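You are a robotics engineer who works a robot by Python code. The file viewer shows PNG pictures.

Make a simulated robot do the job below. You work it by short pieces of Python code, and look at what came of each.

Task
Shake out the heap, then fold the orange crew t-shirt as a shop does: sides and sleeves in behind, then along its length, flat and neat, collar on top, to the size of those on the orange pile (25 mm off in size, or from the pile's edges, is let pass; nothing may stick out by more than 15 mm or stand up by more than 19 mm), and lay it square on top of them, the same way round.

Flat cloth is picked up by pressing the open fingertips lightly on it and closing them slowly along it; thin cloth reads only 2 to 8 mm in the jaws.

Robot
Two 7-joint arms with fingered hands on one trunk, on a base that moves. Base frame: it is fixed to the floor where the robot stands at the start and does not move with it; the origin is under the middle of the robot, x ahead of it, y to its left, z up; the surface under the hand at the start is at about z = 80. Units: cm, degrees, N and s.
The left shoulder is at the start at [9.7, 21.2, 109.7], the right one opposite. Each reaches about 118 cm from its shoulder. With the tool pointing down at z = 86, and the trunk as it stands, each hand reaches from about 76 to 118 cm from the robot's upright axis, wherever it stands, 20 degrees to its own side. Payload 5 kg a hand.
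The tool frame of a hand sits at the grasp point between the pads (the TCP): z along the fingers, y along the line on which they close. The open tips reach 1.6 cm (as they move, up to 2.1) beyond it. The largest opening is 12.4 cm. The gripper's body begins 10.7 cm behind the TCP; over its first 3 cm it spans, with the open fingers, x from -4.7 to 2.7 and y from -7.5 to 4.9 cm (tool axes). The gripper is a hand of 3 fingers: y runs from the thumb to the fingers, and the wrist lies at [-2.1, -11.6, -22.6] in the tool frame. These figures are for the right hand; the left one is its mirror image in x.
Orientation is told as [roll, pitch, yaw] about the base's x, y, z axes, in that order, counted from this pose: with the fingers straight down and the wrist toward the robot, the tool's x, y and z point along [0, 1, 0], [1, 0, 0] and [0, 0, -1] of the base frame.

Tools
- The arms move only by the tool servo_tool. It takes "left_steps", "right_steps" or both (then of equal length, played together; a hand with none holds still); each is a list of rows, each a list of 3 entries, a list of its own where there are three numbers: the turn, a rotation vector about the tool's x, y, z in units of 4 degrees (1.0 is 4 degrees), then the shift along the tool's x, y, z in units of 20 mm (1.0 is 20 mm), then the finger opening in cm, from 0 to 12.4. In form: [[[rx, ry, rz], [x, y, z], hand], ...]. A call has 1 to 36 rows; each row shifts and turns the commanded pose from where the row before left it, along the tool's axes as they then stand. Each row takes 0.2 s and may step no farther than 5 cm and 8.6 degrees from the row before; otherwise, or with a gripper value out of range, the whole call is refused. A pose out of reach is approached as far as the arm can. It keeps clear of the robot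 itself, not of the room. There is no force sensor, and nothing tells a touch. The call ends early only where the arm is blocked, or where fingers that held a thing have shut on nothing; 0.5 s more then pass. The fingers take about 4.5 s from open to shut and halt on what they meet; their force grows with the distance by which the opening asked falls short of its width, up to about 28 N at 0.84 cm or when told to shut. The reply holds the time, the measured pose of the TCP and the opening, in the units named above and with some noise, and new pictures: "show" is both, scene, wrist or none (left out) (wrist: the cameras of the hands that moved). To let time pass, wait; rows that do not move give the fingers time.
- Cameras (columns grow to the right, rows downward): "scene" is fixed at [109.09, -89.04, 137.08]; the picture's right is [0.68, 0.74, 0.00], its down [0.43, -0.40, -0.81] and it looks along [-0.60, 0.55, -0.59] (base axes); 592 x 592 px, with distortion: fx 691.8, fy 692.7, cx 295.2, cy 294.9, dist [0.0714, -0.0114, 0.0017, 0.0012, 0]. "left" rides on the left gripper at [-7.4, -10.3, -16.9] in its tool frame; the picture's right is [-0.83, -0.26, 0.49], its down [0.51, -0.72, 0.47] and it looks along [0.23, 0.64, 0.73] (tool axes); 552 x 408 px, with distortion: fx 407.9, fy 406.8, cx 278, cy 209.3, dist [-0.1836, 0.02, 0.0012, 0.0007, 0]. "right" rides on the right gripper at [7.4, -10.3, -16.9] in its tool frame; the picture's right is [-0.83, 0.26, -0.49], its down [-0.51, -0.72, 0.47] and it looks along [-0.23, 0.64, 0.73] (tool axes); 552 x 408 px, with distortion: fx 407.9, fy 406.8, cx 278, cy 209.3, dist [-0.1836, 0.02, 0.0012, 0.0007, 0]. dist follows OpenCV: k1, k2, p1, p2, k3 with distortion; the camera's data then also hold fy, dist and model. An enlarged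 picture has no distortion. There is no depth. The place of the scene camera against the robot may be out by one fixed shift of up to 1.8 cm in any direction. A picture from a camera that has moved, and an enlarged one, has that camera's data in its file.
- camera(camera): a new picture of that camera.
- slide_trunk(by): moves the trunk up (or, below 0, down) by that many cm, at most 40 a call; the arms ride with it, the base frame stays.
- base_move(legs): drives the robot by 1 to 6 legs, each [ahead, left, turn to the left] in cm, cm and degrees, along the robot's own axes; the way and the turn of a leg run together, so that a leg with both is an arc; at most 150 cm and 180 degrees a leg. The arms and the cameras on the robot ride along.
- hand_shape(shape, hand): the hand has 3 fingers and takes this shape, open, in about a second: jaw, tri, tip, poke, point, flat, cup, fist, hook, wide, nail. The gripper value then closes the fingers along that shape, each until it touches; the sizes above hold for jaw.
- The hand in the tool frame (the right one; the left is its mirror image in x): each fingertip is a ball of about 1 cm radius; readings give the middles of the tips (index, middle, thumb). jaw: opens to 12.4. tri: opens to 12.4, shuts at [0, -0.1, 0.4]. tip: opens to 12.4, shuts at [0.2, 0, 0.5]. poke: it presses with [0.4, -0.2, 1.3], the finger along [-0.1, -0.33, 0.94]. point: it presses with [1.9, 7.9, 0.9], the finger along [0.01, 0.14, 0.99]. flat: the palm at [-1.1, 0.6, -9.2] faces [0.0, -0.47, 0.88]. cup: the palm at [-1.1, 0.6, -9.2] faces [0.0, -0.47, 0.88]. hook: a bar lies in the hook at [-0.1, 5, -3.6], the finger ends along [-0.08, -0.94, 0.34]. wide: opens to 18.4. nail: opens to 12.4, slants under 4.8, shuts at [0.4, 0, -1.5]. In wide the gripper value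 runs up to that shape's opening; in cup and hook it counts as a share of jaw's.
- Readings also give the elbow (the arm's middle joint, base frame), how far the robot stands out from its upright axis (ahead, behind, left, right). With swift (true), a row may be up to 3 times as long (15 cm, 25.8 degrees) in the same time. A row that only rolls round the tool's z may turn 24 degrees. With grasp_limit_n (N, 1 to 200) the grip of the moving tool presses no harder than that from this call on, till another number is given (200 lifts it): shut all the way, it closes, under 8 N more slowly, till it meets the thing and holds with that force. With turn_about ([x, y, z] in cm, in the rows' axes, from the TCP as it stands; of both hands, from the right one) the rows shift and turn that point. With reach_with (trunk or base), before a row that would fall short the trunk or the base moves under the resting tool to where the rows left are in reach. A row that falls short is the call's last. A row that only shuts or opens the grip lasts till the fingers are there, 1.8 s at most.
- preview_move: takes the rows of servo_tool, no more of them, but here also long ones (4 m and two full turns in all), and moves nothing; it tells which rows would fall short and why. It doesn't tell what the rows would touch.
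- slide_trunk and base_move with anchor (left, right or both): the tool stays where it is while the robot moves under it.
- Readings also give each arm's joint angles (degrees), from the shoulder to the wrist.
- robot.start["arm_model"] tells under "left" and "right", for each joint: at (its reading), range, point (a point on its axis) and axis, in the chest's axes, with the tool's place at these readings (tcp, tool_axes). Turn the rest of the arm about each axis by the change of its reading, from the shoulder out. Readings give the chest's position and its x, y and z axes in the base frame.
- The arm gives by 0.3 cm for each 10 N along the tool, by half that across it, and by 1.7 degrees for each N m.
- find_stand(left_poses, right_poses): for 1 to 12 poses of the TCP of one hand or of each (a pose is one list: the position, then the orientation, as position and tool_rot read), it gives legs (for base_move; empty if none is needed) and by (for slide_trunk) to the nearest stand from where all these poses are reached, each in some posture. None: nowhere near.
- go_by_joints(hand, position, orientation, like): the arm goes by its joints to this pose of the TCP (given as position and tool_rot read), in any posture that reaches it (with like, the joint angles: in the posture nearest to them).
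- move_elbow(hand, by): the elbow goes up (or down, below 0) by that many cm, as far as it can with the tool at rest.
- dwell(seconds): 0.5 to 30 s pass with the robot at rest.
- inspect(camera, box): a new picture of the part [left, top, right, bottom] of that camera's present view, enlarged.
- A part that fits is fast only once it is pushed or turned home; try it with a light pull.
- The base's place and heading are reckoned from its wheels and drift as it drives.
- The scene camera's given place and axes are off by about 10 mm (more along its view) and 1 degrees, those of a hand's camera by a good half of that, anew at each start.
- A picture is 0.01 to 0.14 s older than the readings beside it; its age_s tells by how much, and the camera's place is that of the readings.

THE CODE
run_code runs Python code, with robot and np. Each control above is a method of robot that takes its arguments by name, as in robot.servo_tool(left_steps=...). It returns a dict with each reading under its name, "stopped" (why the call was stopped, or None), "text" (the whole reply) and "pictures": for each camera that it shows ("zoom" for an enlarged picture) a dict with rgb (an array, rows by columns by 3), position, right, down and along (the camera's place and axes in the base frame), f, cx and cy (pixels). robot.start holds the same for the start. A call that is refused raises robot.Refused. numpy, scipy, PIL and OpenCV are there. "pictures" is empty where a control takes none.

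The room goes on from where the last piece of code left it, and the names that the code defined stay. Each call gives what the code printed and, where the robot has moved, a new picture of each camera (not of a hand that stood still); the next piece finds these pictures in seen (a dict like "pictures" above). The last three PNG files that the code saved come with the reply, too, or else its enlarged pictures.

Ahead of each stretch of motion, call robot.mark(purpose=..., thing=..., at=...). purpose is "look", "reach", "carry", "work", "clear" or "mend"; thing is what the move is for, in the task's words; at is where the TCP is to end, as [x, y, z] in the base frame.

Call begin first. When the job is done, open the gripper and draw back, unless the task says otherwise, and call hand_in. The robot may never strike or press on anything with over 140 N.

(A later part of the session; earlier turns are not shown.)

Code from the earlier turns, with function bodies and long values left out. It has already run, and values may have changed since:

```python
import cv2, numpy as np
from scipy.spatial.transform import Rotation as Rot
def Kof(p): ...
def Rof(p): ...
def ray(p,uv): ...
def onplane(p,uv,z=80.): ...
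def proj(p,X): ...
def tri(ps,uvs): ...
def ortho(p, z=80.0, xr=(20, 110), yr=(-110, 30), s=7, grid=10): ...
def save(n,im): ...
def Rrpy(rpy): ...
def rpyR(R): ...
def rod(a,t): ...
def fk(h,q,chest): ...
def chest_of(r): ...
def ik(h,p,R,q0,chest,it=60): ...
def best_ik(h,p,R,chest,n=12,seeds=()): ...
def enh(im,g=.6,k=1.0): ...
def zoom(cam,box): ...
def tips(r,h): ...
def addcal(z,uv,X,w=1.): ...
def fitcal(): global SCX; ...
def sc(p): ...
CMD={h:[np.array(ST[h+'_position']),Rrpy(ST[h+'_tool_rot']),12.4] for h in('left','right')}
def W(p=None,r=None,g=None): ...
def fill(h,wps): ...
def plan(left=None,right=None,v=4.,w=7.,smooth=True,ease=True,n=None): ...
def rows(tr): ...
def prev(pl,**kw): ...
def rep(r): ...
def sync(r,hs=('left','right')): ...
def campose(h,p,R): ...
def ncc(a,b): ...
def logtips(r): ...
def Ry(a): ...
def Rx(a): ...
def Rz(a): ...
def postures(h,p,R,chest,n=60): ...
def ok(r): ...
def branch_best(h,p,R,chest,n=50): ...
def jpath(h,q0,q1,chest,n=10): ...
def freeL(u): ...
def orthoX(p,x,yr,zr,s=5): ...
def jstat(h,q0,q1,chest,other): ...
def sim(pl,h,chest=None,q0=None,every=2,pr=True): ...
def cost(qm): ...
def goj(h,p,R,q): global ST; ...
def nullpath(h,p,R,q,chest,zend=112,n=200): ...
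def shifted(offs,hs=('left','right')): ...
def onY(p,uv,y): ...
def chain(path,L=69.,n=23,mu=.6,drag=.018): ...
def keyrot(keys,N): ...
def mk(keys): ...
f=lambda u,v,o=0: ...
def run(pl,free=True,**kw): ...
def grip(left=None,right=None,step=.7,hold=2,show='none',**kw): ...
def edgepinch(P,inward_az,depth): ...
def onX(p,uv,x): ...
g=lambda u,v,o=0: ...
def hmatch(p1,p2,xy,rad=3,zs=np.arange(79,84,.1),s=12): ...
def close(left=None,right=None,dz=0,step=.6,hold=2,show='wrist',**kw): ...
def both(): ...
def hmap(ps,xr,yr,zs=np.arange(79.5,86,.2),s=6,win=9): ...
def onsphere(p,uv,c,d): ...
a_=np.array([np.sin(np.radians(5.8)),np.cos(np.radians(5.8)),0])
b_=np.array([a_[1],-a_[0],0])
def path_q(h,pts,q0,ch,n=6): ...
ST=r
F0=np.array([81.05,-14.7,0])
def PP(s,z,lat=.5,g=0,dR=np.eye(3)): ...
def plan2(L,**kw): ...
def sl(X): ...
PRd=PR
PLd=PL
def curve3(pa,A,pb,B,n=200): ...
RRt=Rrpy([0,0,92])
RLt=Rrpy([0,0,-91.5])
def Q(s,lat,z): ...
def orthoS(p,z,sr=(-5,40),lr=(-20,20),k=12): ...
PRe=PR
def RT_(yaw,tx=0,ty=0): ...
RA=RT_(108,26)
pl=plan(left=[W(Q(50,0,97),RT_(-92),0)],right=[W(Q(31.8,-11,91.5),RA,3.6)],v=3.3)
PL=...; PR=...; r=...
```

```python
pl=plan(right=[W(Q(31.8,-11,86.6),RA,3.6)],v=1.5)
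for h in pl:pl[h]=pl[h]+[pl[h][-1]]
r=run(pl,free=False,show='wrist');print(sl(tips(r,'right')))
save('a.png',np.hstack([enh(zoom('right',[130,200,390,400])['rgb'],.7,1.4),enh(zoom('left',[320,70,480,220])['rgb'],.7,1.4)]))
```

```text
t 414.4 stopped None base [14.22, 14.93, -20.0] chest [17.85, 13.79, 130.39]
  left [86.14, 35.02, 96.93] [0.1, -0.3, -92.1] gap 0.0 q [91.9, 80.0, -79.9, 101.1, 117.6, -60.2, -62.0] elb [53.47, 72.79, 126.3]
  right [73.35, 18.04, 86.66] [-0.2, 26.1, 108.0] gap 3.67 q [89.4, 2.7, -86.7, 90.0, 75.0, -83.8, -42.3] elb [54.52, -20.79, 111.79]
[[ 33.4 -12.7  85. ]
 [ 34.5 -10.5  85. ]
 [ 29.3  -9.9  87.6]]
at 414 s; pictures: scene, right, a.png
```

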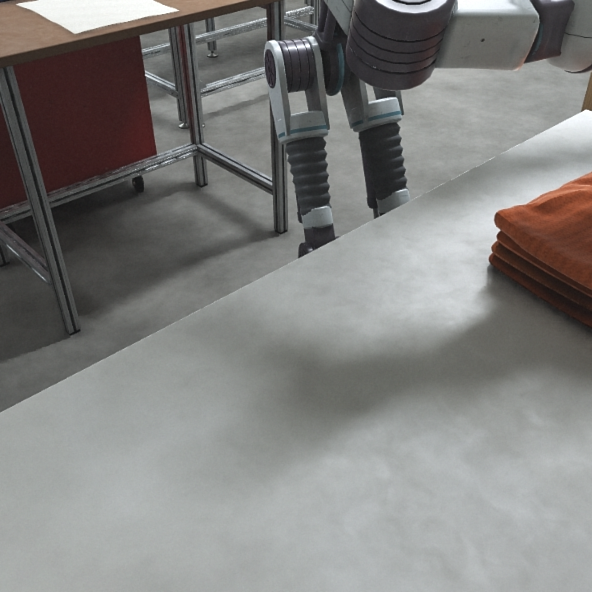

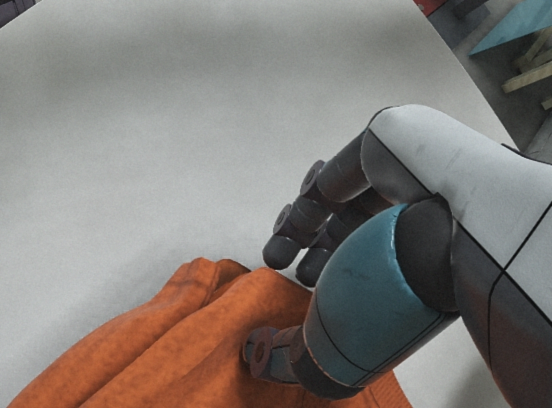

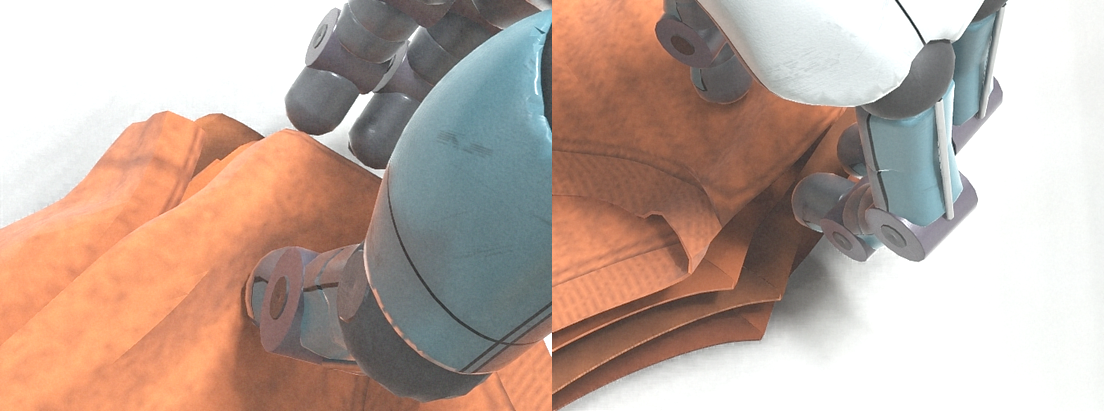

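```python
r=close(right=list(-0.3*a_+[0,0,0.35]),show='none',quiet=True)
RA2=RT_(112,12)
pl=plan(right=[W(Q(29.6,-9.3,91.5),RA2,0)],v=1.6,w=5)
for h in pl:pl[h]=pl[h]+[pl[h][-1]]
r=run(pl,free=False,show='wrist')
save('a.png',np.hstack([enh(zoom('right',[130,200,390,400])['rgb'],.7,1.4),enh(zoom('left',[320,40,480,200])['rgb'],.7,1.4)]))
```

```text
OFF right 0.07 0.4
time: 418.1
left_position: [86.11, 35.04, 96.91]
left_tool_rot: [0.1, -0.3, -92.1]
left_finger_gap: 0.0
left_shape: jaw
left_fingertips: [[-0.88, 0.43, 0.47], [1.65, 0.39, 0.4], [0.11, -0.86, 0.25]]
left_joint angles: [91.9, 80.0, -79.8, 101.1, 117.6, -60.2, -62.0]
left_elbow: [53.49, 72.81, 126.2]
right_position: [74.8, 15.62, 91.5]
right_tool_rot: [-0.4, 12.1, 111.9]
right_finger_gap: 0.72
right_shape: jaw
right_fingertips: [[0.85, 1.36, 0.48], [-1.53, 1.4, 0.44], [0.05, -1.34, 0.36]]
right_joint angles: [88.8, 8.2, -78.4, 89.9, 87.0, -82.5, -54.3]
right_elbow: [52.81, -25.1, 111.61]
right joints allow a turn about the tool's z of: [130.0, -130.0]
trunk travel left (down, up): [-48.5, 7.9]
t 418.1 stopped stopped in row 5 (right hand): the held thing left the tool; the commanded pose is now the measured one base [14.21, 14.94, -20.0] chest [17.82, 13.79, 130.35]
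  left [86.11, 35.04, 96.91] [0.1, -0.3, -92.1] gap 0.0 q [91.9, 80.0, -79.8, 101.1, 117.6, -60.2, -62.0] elb [53.49, 72.81, 126.2]
  right [74.8, 15.62, 91.5] [-0.4, 12.1, 111.9] gap 0.72 q [88.8, 8.2, -78.4, 89.9, 87.0, -82.5, -54.3] elb [52.81, -25.1, 111.61]
at 418 s; pictures: scene, right, a.png
```

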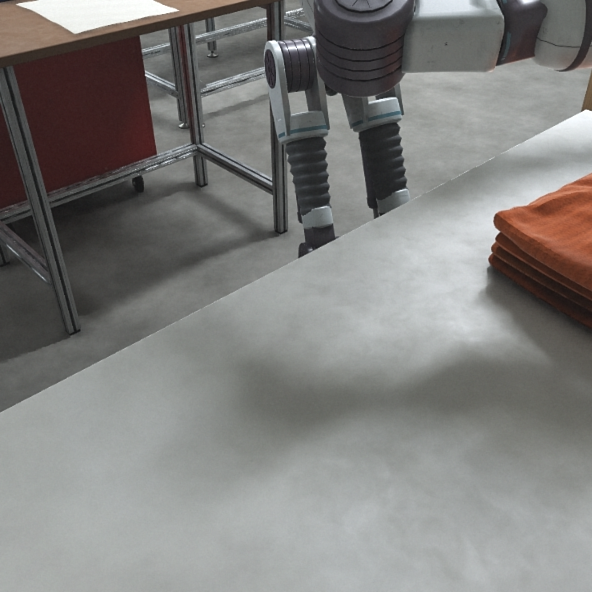

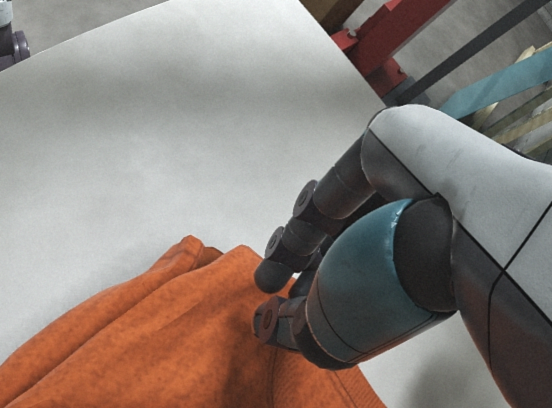

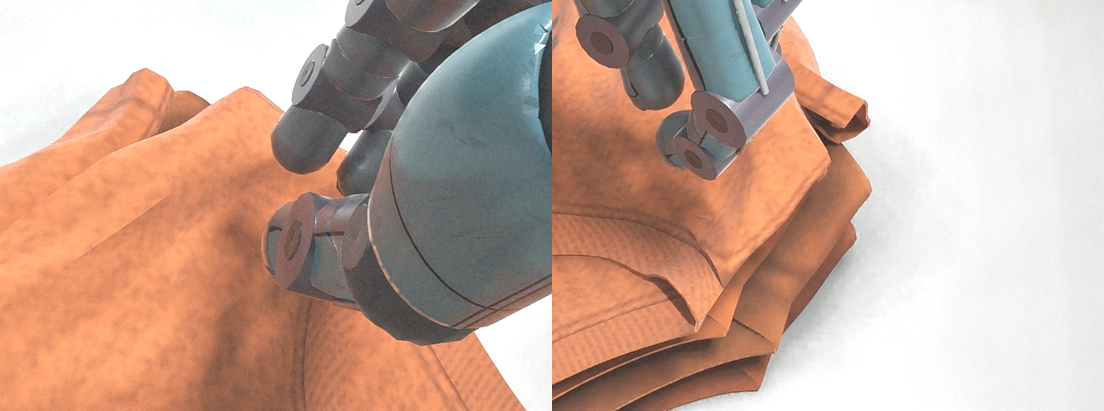

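```python
zr=zoom('right',[160,210,300,320]);zl=zoom('left',[350,70,450,200])
save('a.png',np.hstack([enh(zr['rgb'],.7,1.4),enh(zl['rgb'],.6,1.4)]))
PSn=sc(robot.camera(camera='scene')['pictures']['scene'])
zs=sc(zoom('scene',[470,160,592,330]));save('b.png',enh(zs['rgb'],.6,1.3))
print(sl(onplane(zs,[[238,350],[590,580]],80.7)), zr['position'],zl['position'])
```

```text
[[ -0.1 -13.1  80.7]
 [ -1.5   4.5  80.7]] [ 70.25   6.81 110.13] [ 79.09  45.65 113.78]
at 418 s; pictures: a.png, b.png
```

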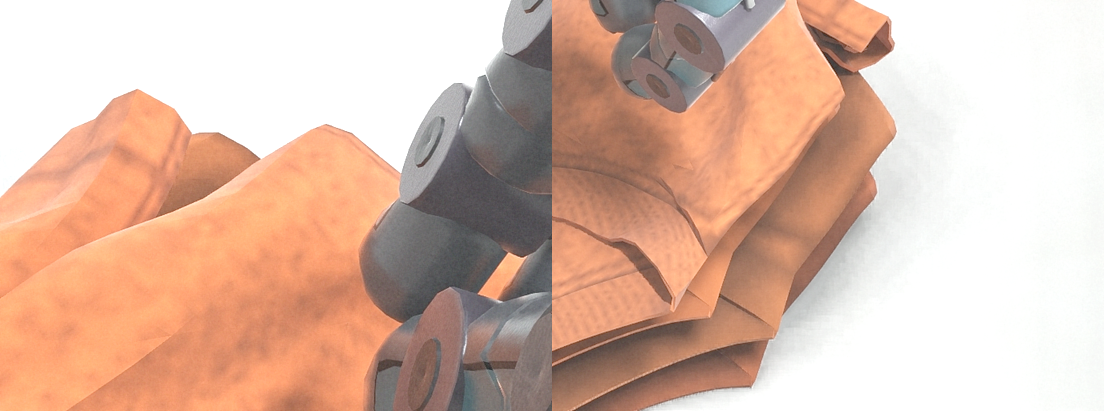

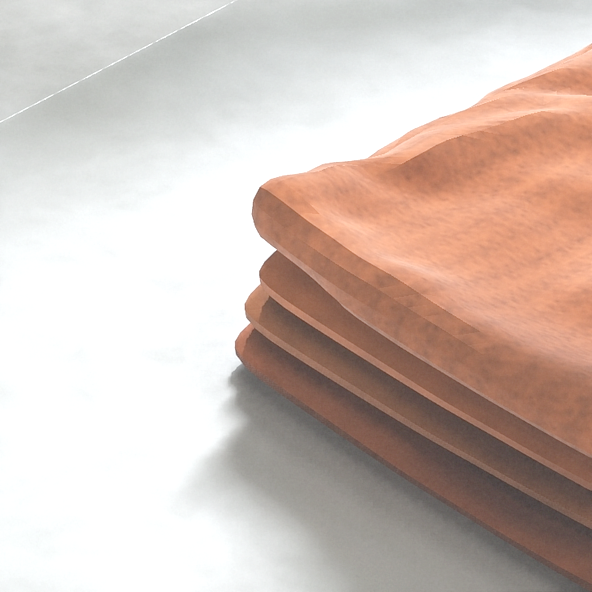

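```python
for n,a,b in [('my corner',[325,125],[291,92]),('brown corner',[205,133],[343,130]),('hem corner',[137,90],[338,18]),('hem2',[190,133],[305,52])]:
    X,e=tri([zr,zl],[a,b]);print(n,sl(X),round(e[0],2))
PLf=robot.camera(camera='left')['pictures']['left'];PRf=robot.camera(camera='right')['pictures']['right']
print('near tip',sl(tri([PLf,PRe],[[359,174],[233,108]])[0]))
for z in (84,85,86):print(z,sl(onplane(zl,[[122,313],[160,315],[190,250],[225,335],[200,385]],z)).tolist())
save('a.png',np.hstack([orthoS(PRf,86.2,sr=(15,42),lr=(-20,5),k=18),orthoS(PLf,86.2,sr=(15,42),lr=(-20,5),k=18)]))
```

```text
my corner [[ 31.4 -12.7  86.3]] 0.16
brown corner [[ 30.7 -13.9  83. ]] 0.18
hem corner [[ 29.1 -15.1  85.8]] 0.22
hem2 [[ 29.5 -13.9  85.6]] 0.12
near tip [[36.5 -5.7 85.7]]
84 [[34.0, -5.3, 84.0], [34.8, -6.3, 84.0], [33.0, -8.1, 84.0], [36.7, -7.8, 84.0], [37.9, -6.5, 84.0]]
85 [[34.8, -5.4, 85.0], [35.6, -6.4, 85.0], [33.9, -8.1, 85.0], [37.5, -7.8, 85.0], [38.7, -6.5, 85.0]]
86 [[35.7, -5.5, 86.0], [36.5, -6.5, 86.0], [34.8, -8.1, 86.0], [38.3, -7.8, 86.0], [39.4, -6.6, 86.0]]
at 418 s; pictures: a.png
```

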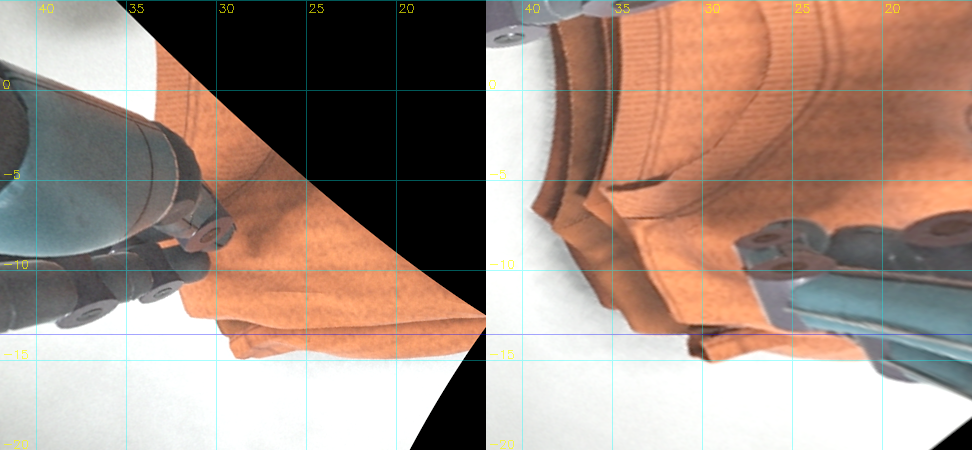

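```python
RA=RT_(112,4)
pl=plan(right=[W(Q(30.1,-10.2,90),RA,3.2),W(Q(30.1,-10.2,87.7),RA,3.2)],v=1.2)
for h in pl:pl[h]=pl[h]+[pl[h][-1]]*2
r=run(pl,free=False,show='wrist');print(sl(tips(r,'right')))
save('a.png',np.hstack([enh(zoom('right',[130,200,390,400])['rgb'],.7,1.4),enh(zoom('left',[320,50,480,200])['rgb'],.7,1.4)]))
```

```text
t 420.8 stopped None base [14.21, 14.93, -20.0] chest [17.82, 13.78, 130.35]
  left [86.11, 35.03, 96.92] [0.1, -0.3, -92.1] gap 0.0 q [91.9, 80.0, -79.8, 101.1, 117.6, -60.2, -62.0] elb [53.49, 72.81, 126.2]
  right [73.99, 16.32, 87.64] [0.1, 4.3, 111.9] gap 3.24 q [83.5, 9.2, -76.5, 87.5, 89.8, -79.5, -59.8] elb [50.8, -25.4, 107.81]
[[ 31.8 -12.1  86.9]
 [ 33.1 -10.   86.9]
 [ 27.8  -8.9  87.6]]
at 421 s; pictures: scene, right, a.png
```

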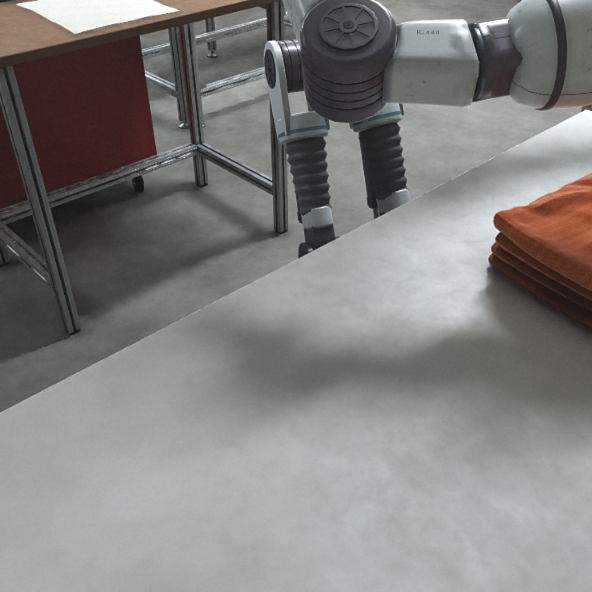

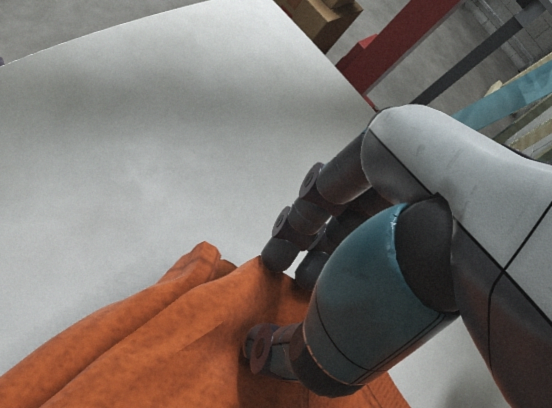

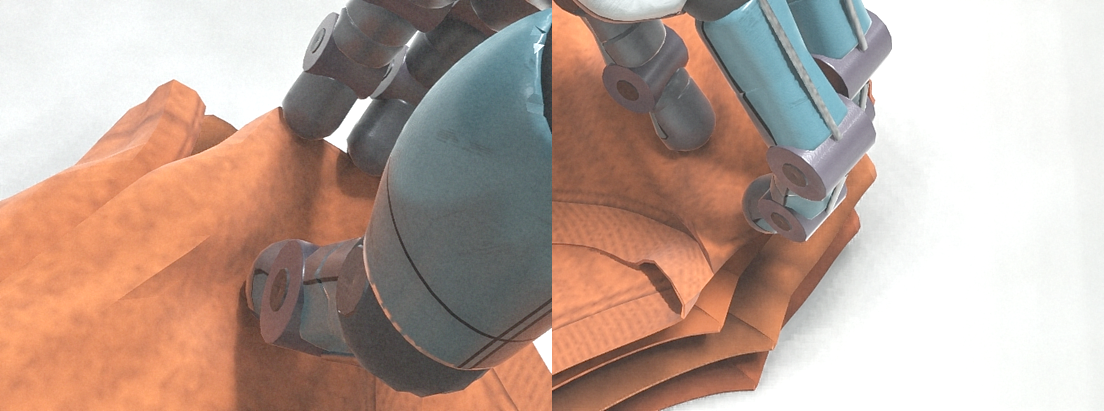

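```python
pl=plan(right=[W(Q(29.9,-10.1,87.2),RA,3.2)],v=.5)
for h in pl:pl[h]=pl[h]+[pl[h][-1]]
r=run(pl,free=False,show='wrist');print(sl(tips(r,'right')))
save('a.png',np.hstack([enh(zoom('right',[130,200,390,400])['rgb'],.7,1.4),enh(zoom('left',[320,50,480,200])['rgb'],.7,1.4)]))
```

```text
t 421.7 stopped None base [14.21, 14.94, -20.0] chest [17.76, 13.78, 130.34]
  left [86.05, 35.03, 96.96] [0.1, -0.3, -92.1] gap 0.0 q [91.9, 80.0, -79.8, 101.1, 117.6, -60.2, -62.0] elb [53.49, 72.81, 126.2]
  right [73.98, 16.18, 87.48] [0.1, 4.6, 111.9] gap 3.02 q [83.4, 9.3, -76.6, 87.4, 89.6, -79.4, -59.9] elb [50.7, -25.38, 107.71]
[[ 31.7 -12.1  86.8]
 [ 32.9 -10.   86.7]
 [ 27.6  -9.   87.3]]
at 422 s; pictures: scene, a.png
```

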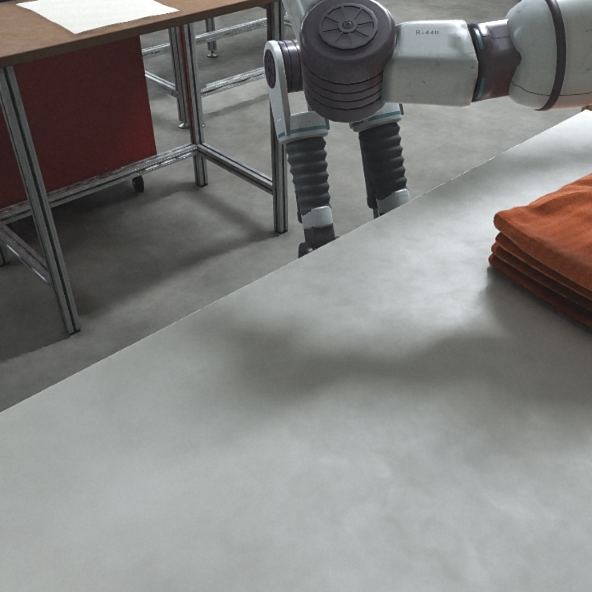

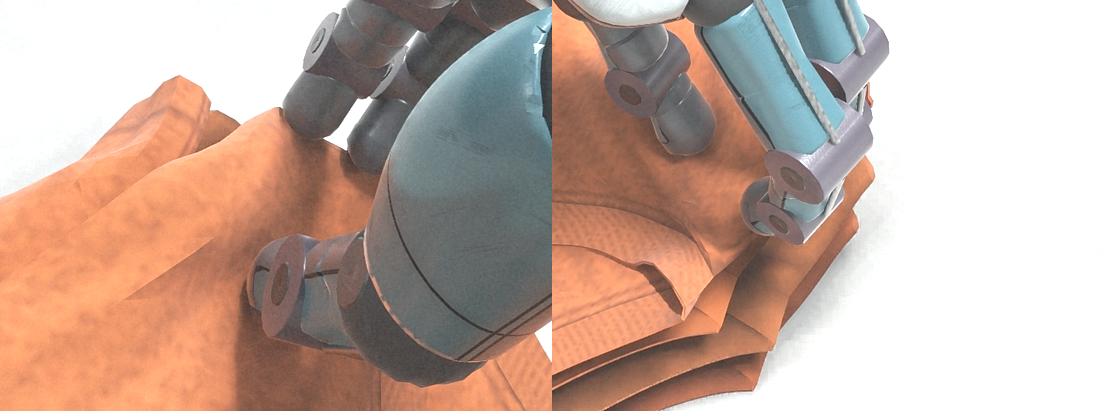

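```python
CMD['right'][0]=CMD['right'][0]+[0,0,0.0]
pl={'right':[(CMD['right'][0]+np.array([0,0,dz]),RA,g) for dz,g in[(0,3.2),(.2,3.0),(.25,2.4),(.3,1.8),(.35,1.2),(.4,.6),(.4,0),(.4,0),(.4,0)]]}
r=run(pl,free=False,quiet=True);print(r['right_finger_gap'],r['right_position'])
RA2=RT_(114,-3)
pl=plan(right=[W(Q(28.3,-8.8,91.8),RA2,0)],v=1.6,w=5)
for h in pl:pl[h]=pl[h]+[pl[h][-1]]
r=run(pl,free=False,show='wrist')
save('a.png',np.hstack([enh(zoom('right',[130,200,390,400])['rgb'],.7,1.4),enh(zoom('left',[320,30,480,200])['rgb'],.7,1.2)]))
```

```text
0.83 [74.09, 16.16, 87.54]
t 425.2 stopped None base [14.21, 14.94, -20.0] chest [17.86, 13.78, 130.32]
  left [86.12, 35.04, 96.92] [0.1, -0.3, -92.1] gap 0.0 q [91.9, 80.0, -79.8, 101.1, 117.6, -60.2, -62.0] elb [53.49, 72.81, 126.2]
  right [75.17, 14.51, 91.75] [-0.1, -3.1, 113.9] gap 0.43 q [84.0, 10.8, -71.9, 85.4, 98.1, -81.9, -65.9] elb [50.4, -26.81, 108.48]
at 425 s; pictures: scene, right, a.png
```

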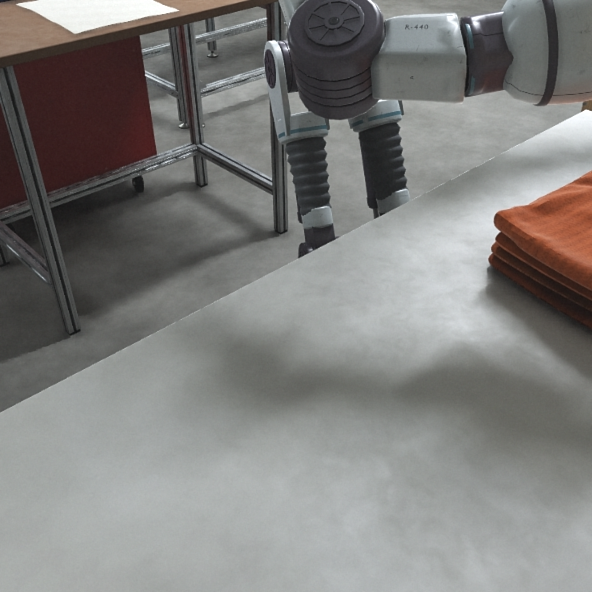

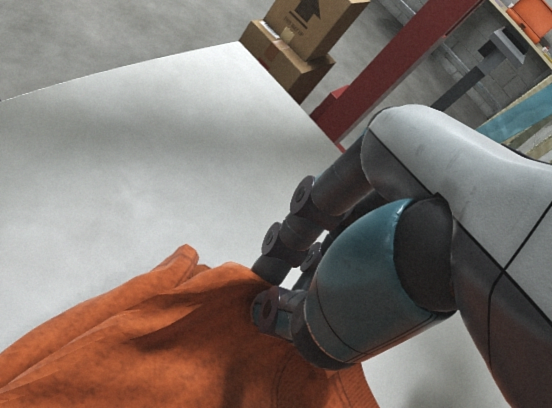

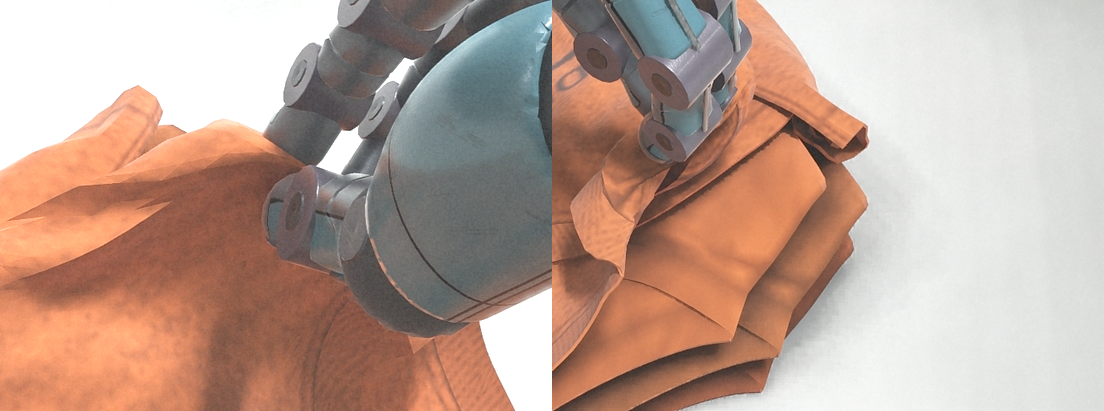

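```python
RA3=RT_(120,-24)
leanN=Rot.from_rotvec(np.radians(-16)*a_).as_matrix()   # wrist toward -b
RB=leanN@RT_(-98,-4)
print((RB@[0,0,-1])@a_,(RB@[0,0,-1])@b_)
robot.mark(purpose='mend',thing='near flap of the folded orange t-shirt (draw it in)',at=list(Q(25,-12,87.7).round(1)))
pl=plan(right=[W(Q(23.6,-4,96),RT_(118,-16),0),W(Q(20.5,-1,95),RA3,0)],left=[W(Q(40,-11,97),RB,0),W(Q(30,-13,94),RB,0)],v=2.4,w=5)
sim(pl,'left',chest_of(ST),every=30);sim(pl,'right',chest_of(ST),every=30)
if ok(prev(pl)):
    r=run(pl,free=False,show='both');PR=r['pictures']['right'];PL=r['pictures']['left'];print(sl(tips(r,'left')))
    save('a.png',np.hstack([orthoS(PR,86.2,sr=(8,38),lr=(-20,5),k=18),orthoS(PL,86.2,sr=(8,38),lr=(-20,5),k=18)]))
```

```text
0.06970505739207558 -0.2723918522357659
0 [86. 35. 97.] [ 92.  80. -80. 101. 118. -60. -62.] e 0.0 elb [ 54.  73. 126.]
12 [71. 16. 94.] [ 87.  76. -84. 131.  78. -38. -30.] e 0.0 elb [ 55.  71. 124.]
0 [75. 14. 92.] [ 84.  11. -72.  85.  98. -82. -66.] e 0.0 elb [ 50. -27. 109.]
12 [82.  6. 95.] [ 85.   8. -62.  59. 117. -98. -90.] e 0.0 elb [ 52. -25. 110.]
rows 12 | every row is in reach
left fingertips at the last pose, as now bent (base frame): [[70.4, 16.1, 93.4], [72.7, 15.9, 94.2], [71.4, 17.4, 93.7]]
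right fingertips at the last pose, as now bent (base frame): [[80.6, 6.5, 95.0], [82.9, 7.6, 95.0], [82.2, 5.2, 94.5]]
t 428.3 stopped None base [14.21, 14.94, -20.0] chest [17.79, 13.82, 130.43]
  left [71.14, 16.5, 94.02] [15.8, -3.2, -98.9] gap 0.0 q [86.3, 76.1, -83.1, 131.2, 78.2, -38.1, -30.1] elb [55.38, 71.09, 123.7]
  right [82.12, 5.94, 95.0] [-0.2, -23.7, 119.9] gap 0.36 q [84.7, 7.6, -62.1, 58.9, 116.0, -98.1, -89.5] elb [51.9, -24.7, 109.51]
[[ 29.6 -13.8  93.4]
 [ 29.6 -11.3  94.1]
 [ 30.9 -12.8  93.8]]
at 428 s; pictures: scene, right, left, a.png
```

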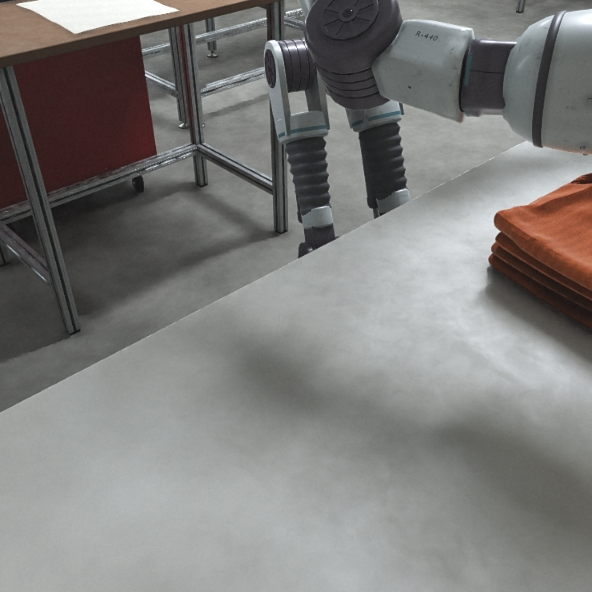

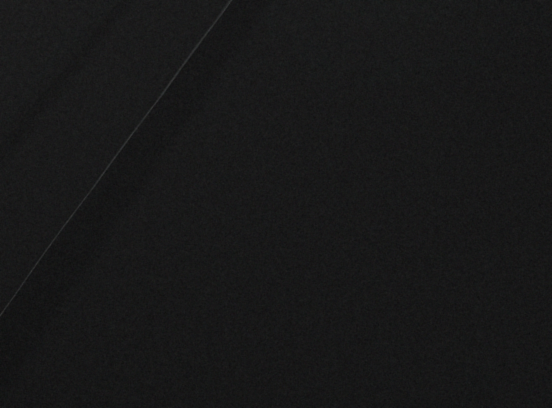

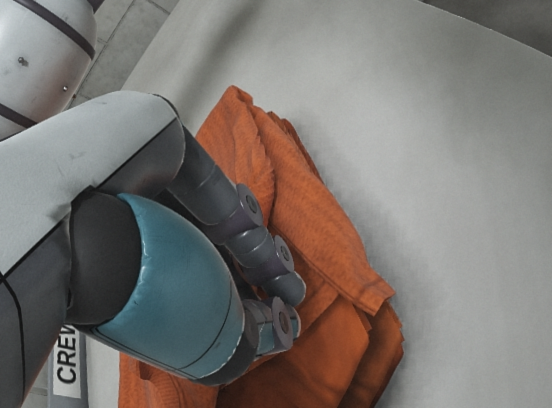

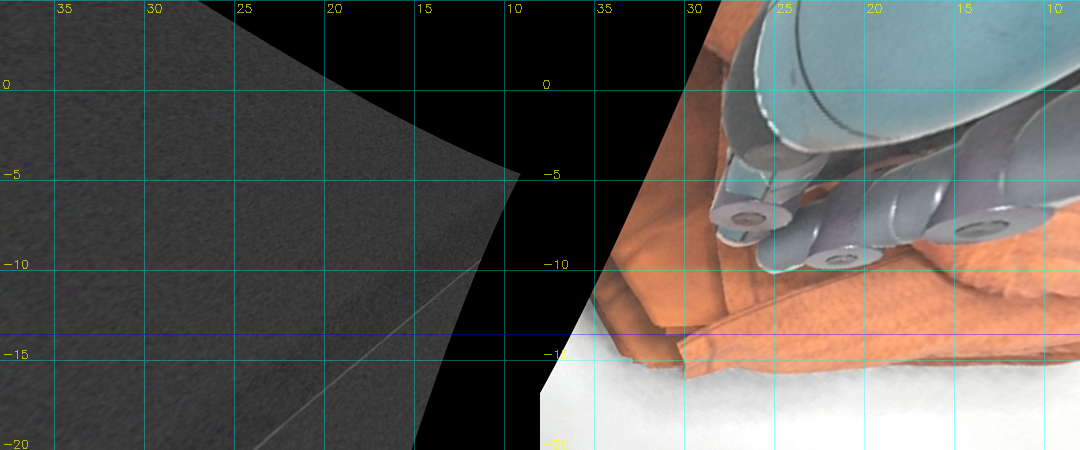

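```python
RA4=RT_(102,-20)
pl=plan(right=[W(Q(20.3,-0.8,95),RA4,0),W(Q(20.3,-0.8,95),RA4,0)],left=[W(Q(24.8,-12.2,91),RB,0),W(Q(24.0,-11.9,88.3),RB,0)],v=1.8,w=5)
for h in pl:pl[h]=pl[h]+[pl[h][-1]]
sim(pl,'right',chest_of(ST),every=30)
if ok(prev(pl)):
    r=run(pl,free=False,show='both');PR=r['pictures']['right'];PL=r['pictures']['left'];print(sl(tips(r,'left')),pl['left'][-1][0])
    save('a.png',np.hstack([enh(zoom('left',[200,200,460,400])['rgb'],.7,1.4),orthoS(PL,86.2,sr=(8,38),lr=(-20,5),k=16.44)[:411]]))
```

```text
0 [82.  6. 95.] [ 85.   8. -62.  58. 116. -99. -90.] e 0.0 elb [ 52. -25. 110.]
7 [82.  6. 95.] [ 81.  15. -61.  73. 111. -82. -74.] e 0.0 elb [ 48. -30. 108.]
rows 7 | every row is in reach
left fingertips at the last pose, as now bent (base frame): [[70.9, 10.1, 87.7], [73.2, 9.8, 88.5], [71.9, 11.3, 88.0]]
right fingertips at the last pose, as now bent (base frame): [[81.0, 6.7, 94.9], [83.6, 6.9, 95.0], [82.2, 4.9, 94.5]]
t 430.8 stopped None base [14.21, 14.93, -20.0] chest [17.86, 13.76, 130.32]
  left [71.69, 10.46, 88.42] [15.8, -3.2, -98.9] gap 0.0 q [83.6, 66.5, -85.6, 126.5, 66.4, -36.8, -21.1] elb [60.21, 65.99, 119.3]
  right [82.38, 5.67, 95.04] [-0.1, -20.0, 102.0] gap 0.32 q [81.3, 15.0, -60.5, 73.3, 110.2, -82.0, -73.9] elb [48.0, -29.8, 107.31]
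[[ 23.7 -12.7  87.6]
 [ 23.9 -10.4  88.5]
 [ 24.7 -11.7  88.3]] [71.6362707  10.37970695 88.3       ]
at 431 s; pictures: scene, right, left, a.png
```

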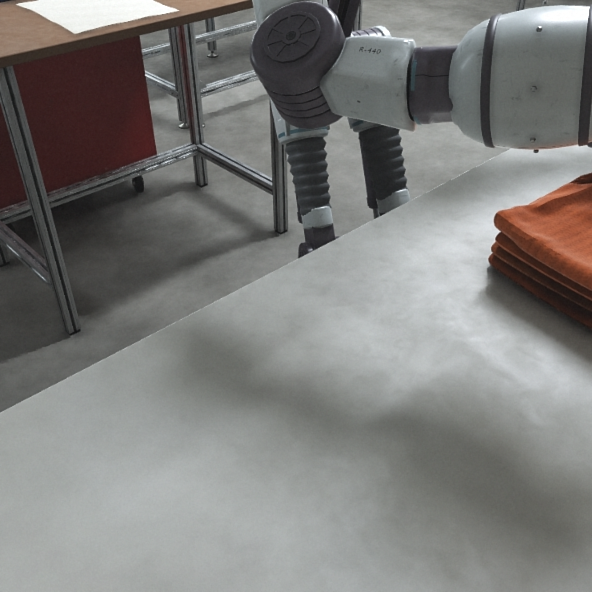

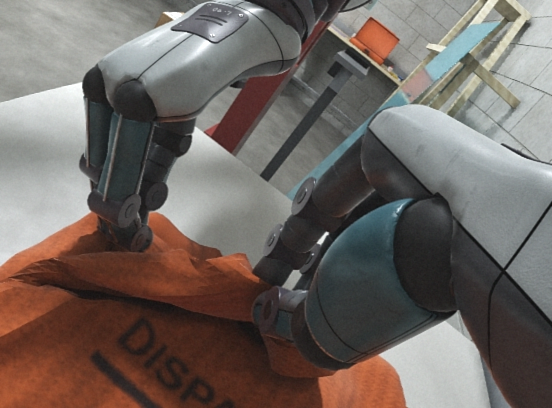

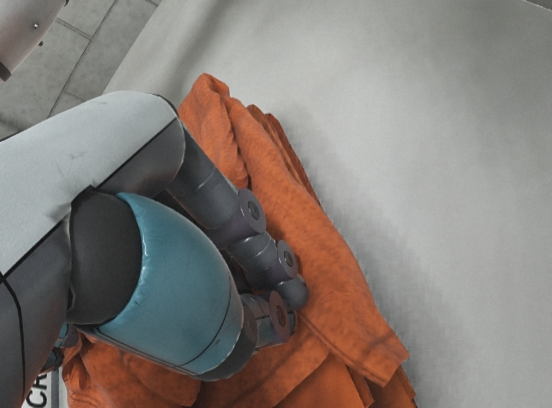

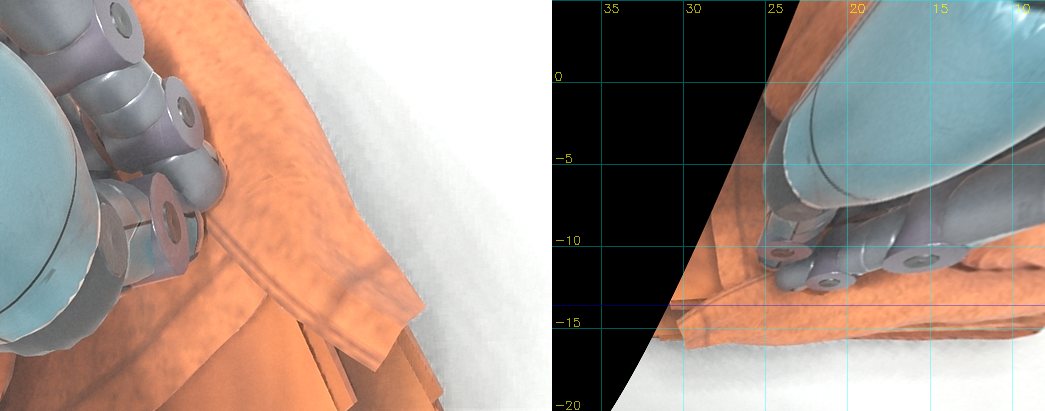

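```python
PL0=PL
pl=plan(left=[W(Q(24.0,-9.4,88.25),RB,0)],v=.9)
for h in pl:pl[h]=pl[h]+[pl[h][-1]]
if ok(prev(pl)):
    r=run(pl,free=False,show='both');PL=r['pictures']['left'];print(sl(tips(r,'left')))
    save('a.png',np.hstack([orthoS(PL0,86.2,sr=(3,35),lr=(-20,-2),k=17),orthoS(PL,86.2,sr=(3,35),lr=(-20,-2),k=17)]));save('b.png',enh(zoom('left',[200,200,460,400])['rgb'],.7,1.4))
```

```text
rows 4 | every row is in reach
left fingertips at the last pose, as now bent (base frame): [[73.3, 10.0, 87.6], [75.6, 9.9, 88.5], [74.4, 10.8, 88.1]]
t 431.9 stopped None base [14.21, 14.93, -20.0] chest [17.85, 13.77, 130.32]
  left [74.13, 10.23, 88.35] [15.8, -3.2, -99.0] gap 0.0 q [84.4, 65.5, -85.3, 123.2, 70.5, -36.7, -25.2] elb [60.82, 65.31, 119.21]
  right [82.38, 5.67, 95.05] [-0.1, -20.0, 102.0] gap 0.32 q [81.3, 15.0, -60.5, 73.3, 110.2, -82.0, -73.9] elb [48.0, -29.8, 107.31]
[[ 23.7 -10.3  87.6]
 [ 23.9  -7.9  88.5]
 [ 24.7  -9.2  88.2]]
at 432 s; pictures: scene, left, a.png, b.png
```

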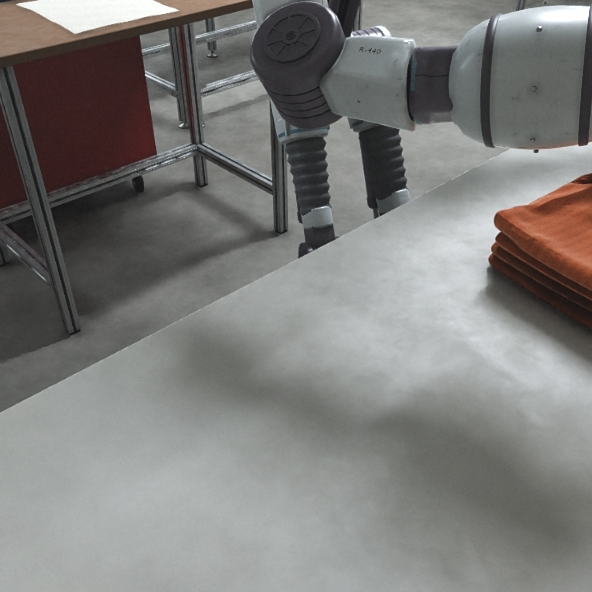

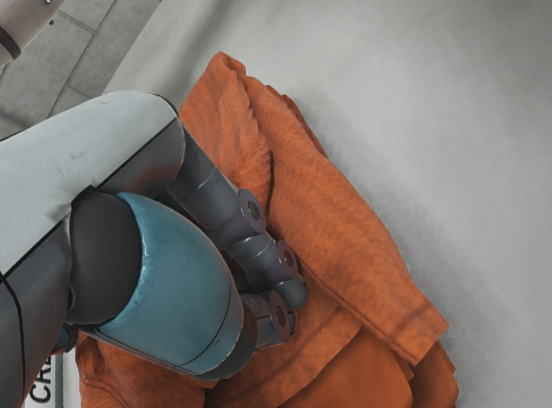

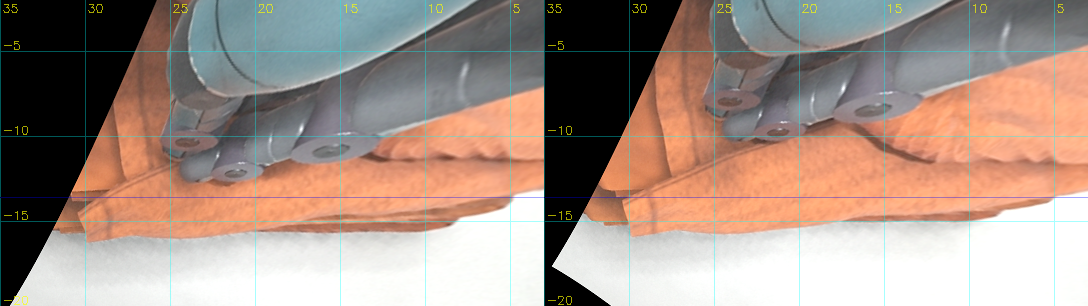

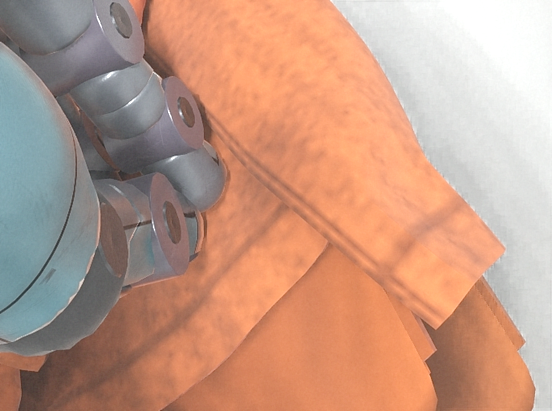

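```python
pl=plan(left=[W(Q(23.6,-10,90),RB,0),W(Q(23.0,-11.9,89.8),RB,0),W(Q(23.0,-11.9,87.65),RB,0)],v=1.2)
for h in pl:pl[h]=pl[h]+[pl[h][-1]]
if ok(prev(pl)):
    r=run(pl,free=False,show='wrist');PL0=r['pictures']['left'];print(sl(tips(r,'left')),pl['left'][-1][0])
    save('b.png',enh(zoom('left',[200,200,460,400])['rgb'],.7,1.4))
```

```text
rows 8 | every row is in reach
left fingertips at the last pose, as now bent (base frame): [[70.7, 9.3, 87.0], [73.1, 9.2, 87.9], [71.8, 10.0, 87.5]]
t 434.8 stopped None base [14.21, 14.93, -20.0] chest [17.82, 13.76, 130.35]
  left [71.53, 9.46, 87.9] [15.7, -3.3, -99.0] gap 0.0 q [83.5, 65.2, -86.1, 126.0, 64.8, -36.7, -19.6] elb [60.78, 65.19, 118.81]
  right [82.29, 5.67, 94.95] [-0.1, -20.0, 102.0] gap 0.32 q [81.2, 15.0, -60.5, 73.4, 110.2, -82.0, -73.9] elb [47.89, -29.8, 107.3]
[[ 22.8 -12.5  87.4]
 [ 22.9 -10.2  88.1]
 [ 23.5 -11.5  87.9]] [71.5352144   9.38482624 87.65      ]
at 435 s; pictures: scene, left, b.png
```

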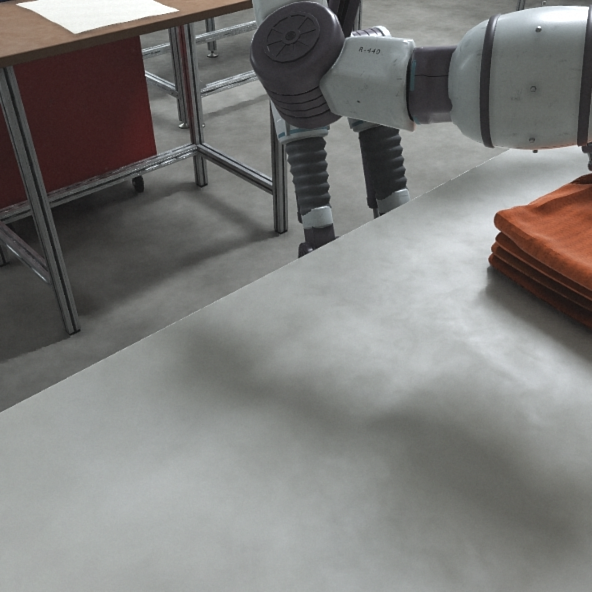

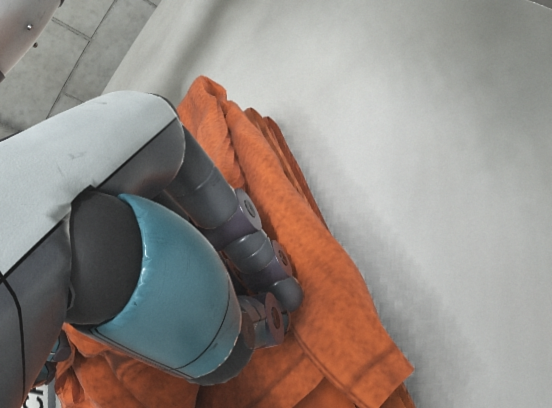

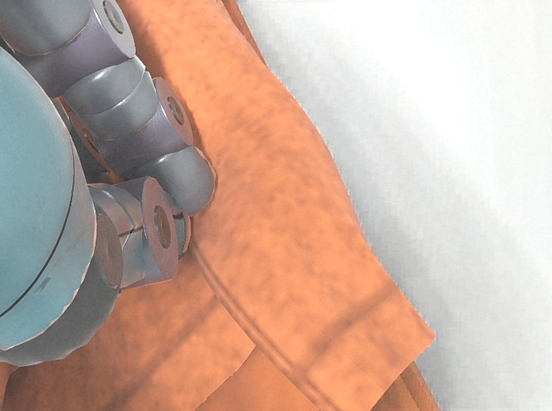

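```python
pl=plan(left=[W(Q(23.0,-9.3,87.7),RB,0)],v=.8)
for h in pl:pl[h]=pl[h]+[pl[h][-1]]
if ok(prev(pl)):
    r=run(pl,free=False,show='both');PL=r['pictures']['left'];print(sl(tips(r,'left')))
    save('a.png',np.hstack([orthoS(PL0,86.2,sr=(3,35),lr=(-20,-2),k=17),orthoS(PL,86.2,sr=(3,35),lr=(-20,-2),k=17)]));save('b.png',enh(zoom('left',[200,200,460,400])['rgb'],.7,1.4))
```

```text
rows 5 | every row is in reach
left fingertips at the last pose, as now bent (base frame): [[73.4, 9.0, 87.1], [75.6, 8.7, 87.7], [74.4, 9.6, 87.6]]
t 436.7 stopped None base [14.21, 14.94, -20.0] chest [17.75, 13.78, 130.36]
  left [73.95, 9.17, 87.99] [15.6, -3.4, -99.0] gap 0.0 q [84.5, 64.1, -85.8, 122.6, 69.5, -36.6, -23.9] elb [61.4, 64.49, 118.81]
  right [82.3, 5.67, 95.01] [-0.2, -20.0, 102.0] gap 0.32 q [81.2, 15.0, -60.5, 73.4, 110.2, -82.0, -73.9] elb [47.89, -29.8, 107.3]
[[ 22.7 -10.2  87.3]
 [ 22.7  -8.   87.9]
 [ 23.4  -9.2  87.9]]
at 437 s; pictures: scene, left, a.png, b.png
```

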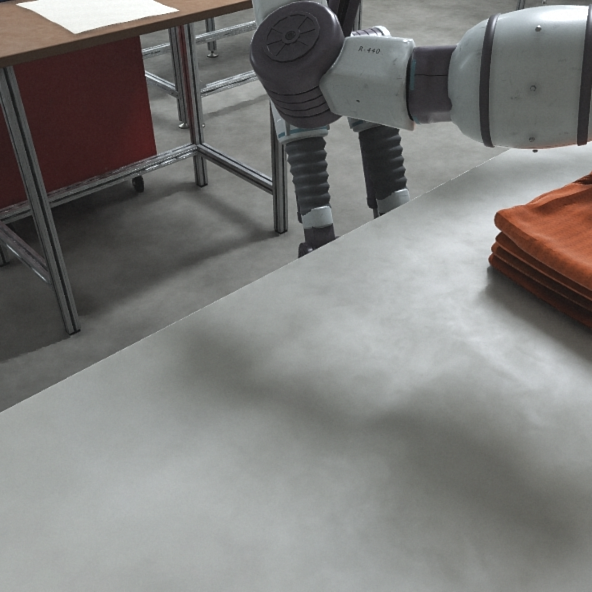

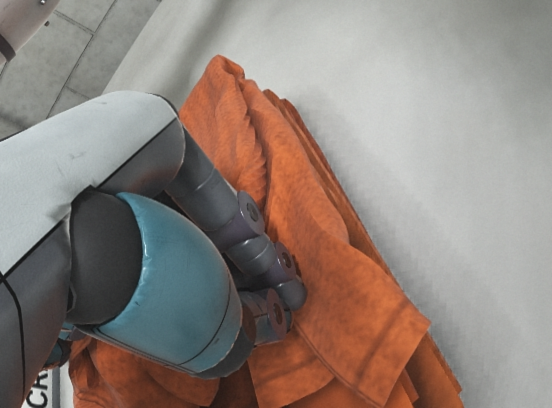

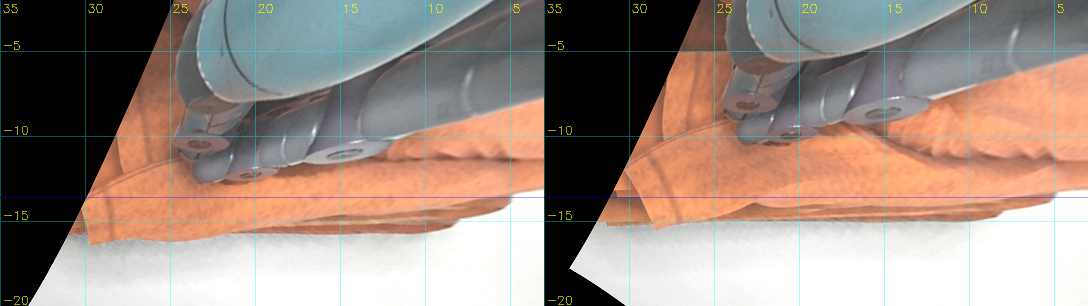

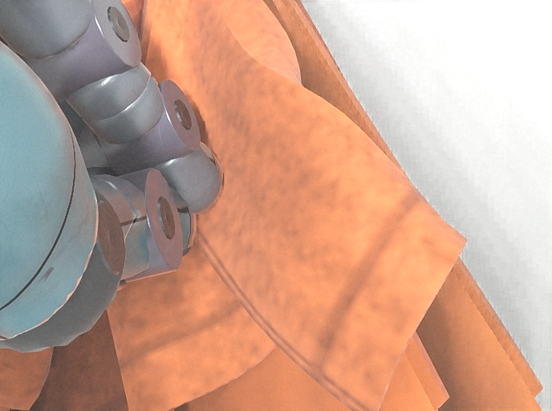

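```python
PL0=PL
pl=plan(left=[W(Q(23.8,-7.8,87.72),RB,0)],v=.8)
for h in pl:pl[h]=pl[h]+[pl[h][-1]]
if ok(prev(pl)):
    r=run(pl,free=False,show='both');PL=r['pictures']['left'];print(sl(tips(r,'left')))
    save('a.png',np.hstack([orthoS(PL0,86.2,sr=(3,35),lr=(-20,-2),k=17),orthoS(PL,86.2,sr=(3,35),lr=(-20,-2),k=17)]));save('b.png',enh(zoom('left',[200,200,460,400])['rgb'],.7,1.4))
```

```text
rows 4 | every row is in reach
left fingertips at the last pose, as now bent (base frame): [[74.9, 9.6, 87.1], [77.1, 9.3, 87.7], [76.0, 10.2, 87.6]]
t 438.1 stopped None base [14.21, 14.93, -20.0] chest [17.76, 13.75, 130.36]
  left [75.56, 9.79, 88.01] [15.7, -3.4, -99.0] gap 0.0 q [84.9, 64.4, -85.6, 120.8, 72.7, -36.2, -27.5] elb [61.41, 64.7, 119.1]
  right [82.31, 5.65, 95.01] [-0.2, -20.0, 102.0] gap 0.32 q [81.2, 15.0, -60.5, 73.4, 110.2, -82.0, -73.9] elb [47.89, -29.8, 107.3]
[[23.5 -8.6 87.3]
 [23.4 -6.4 87.9]
 [24.1 -7.7 87.9]]
at 438 s; pictures: scene, left, a.png, b.png
```

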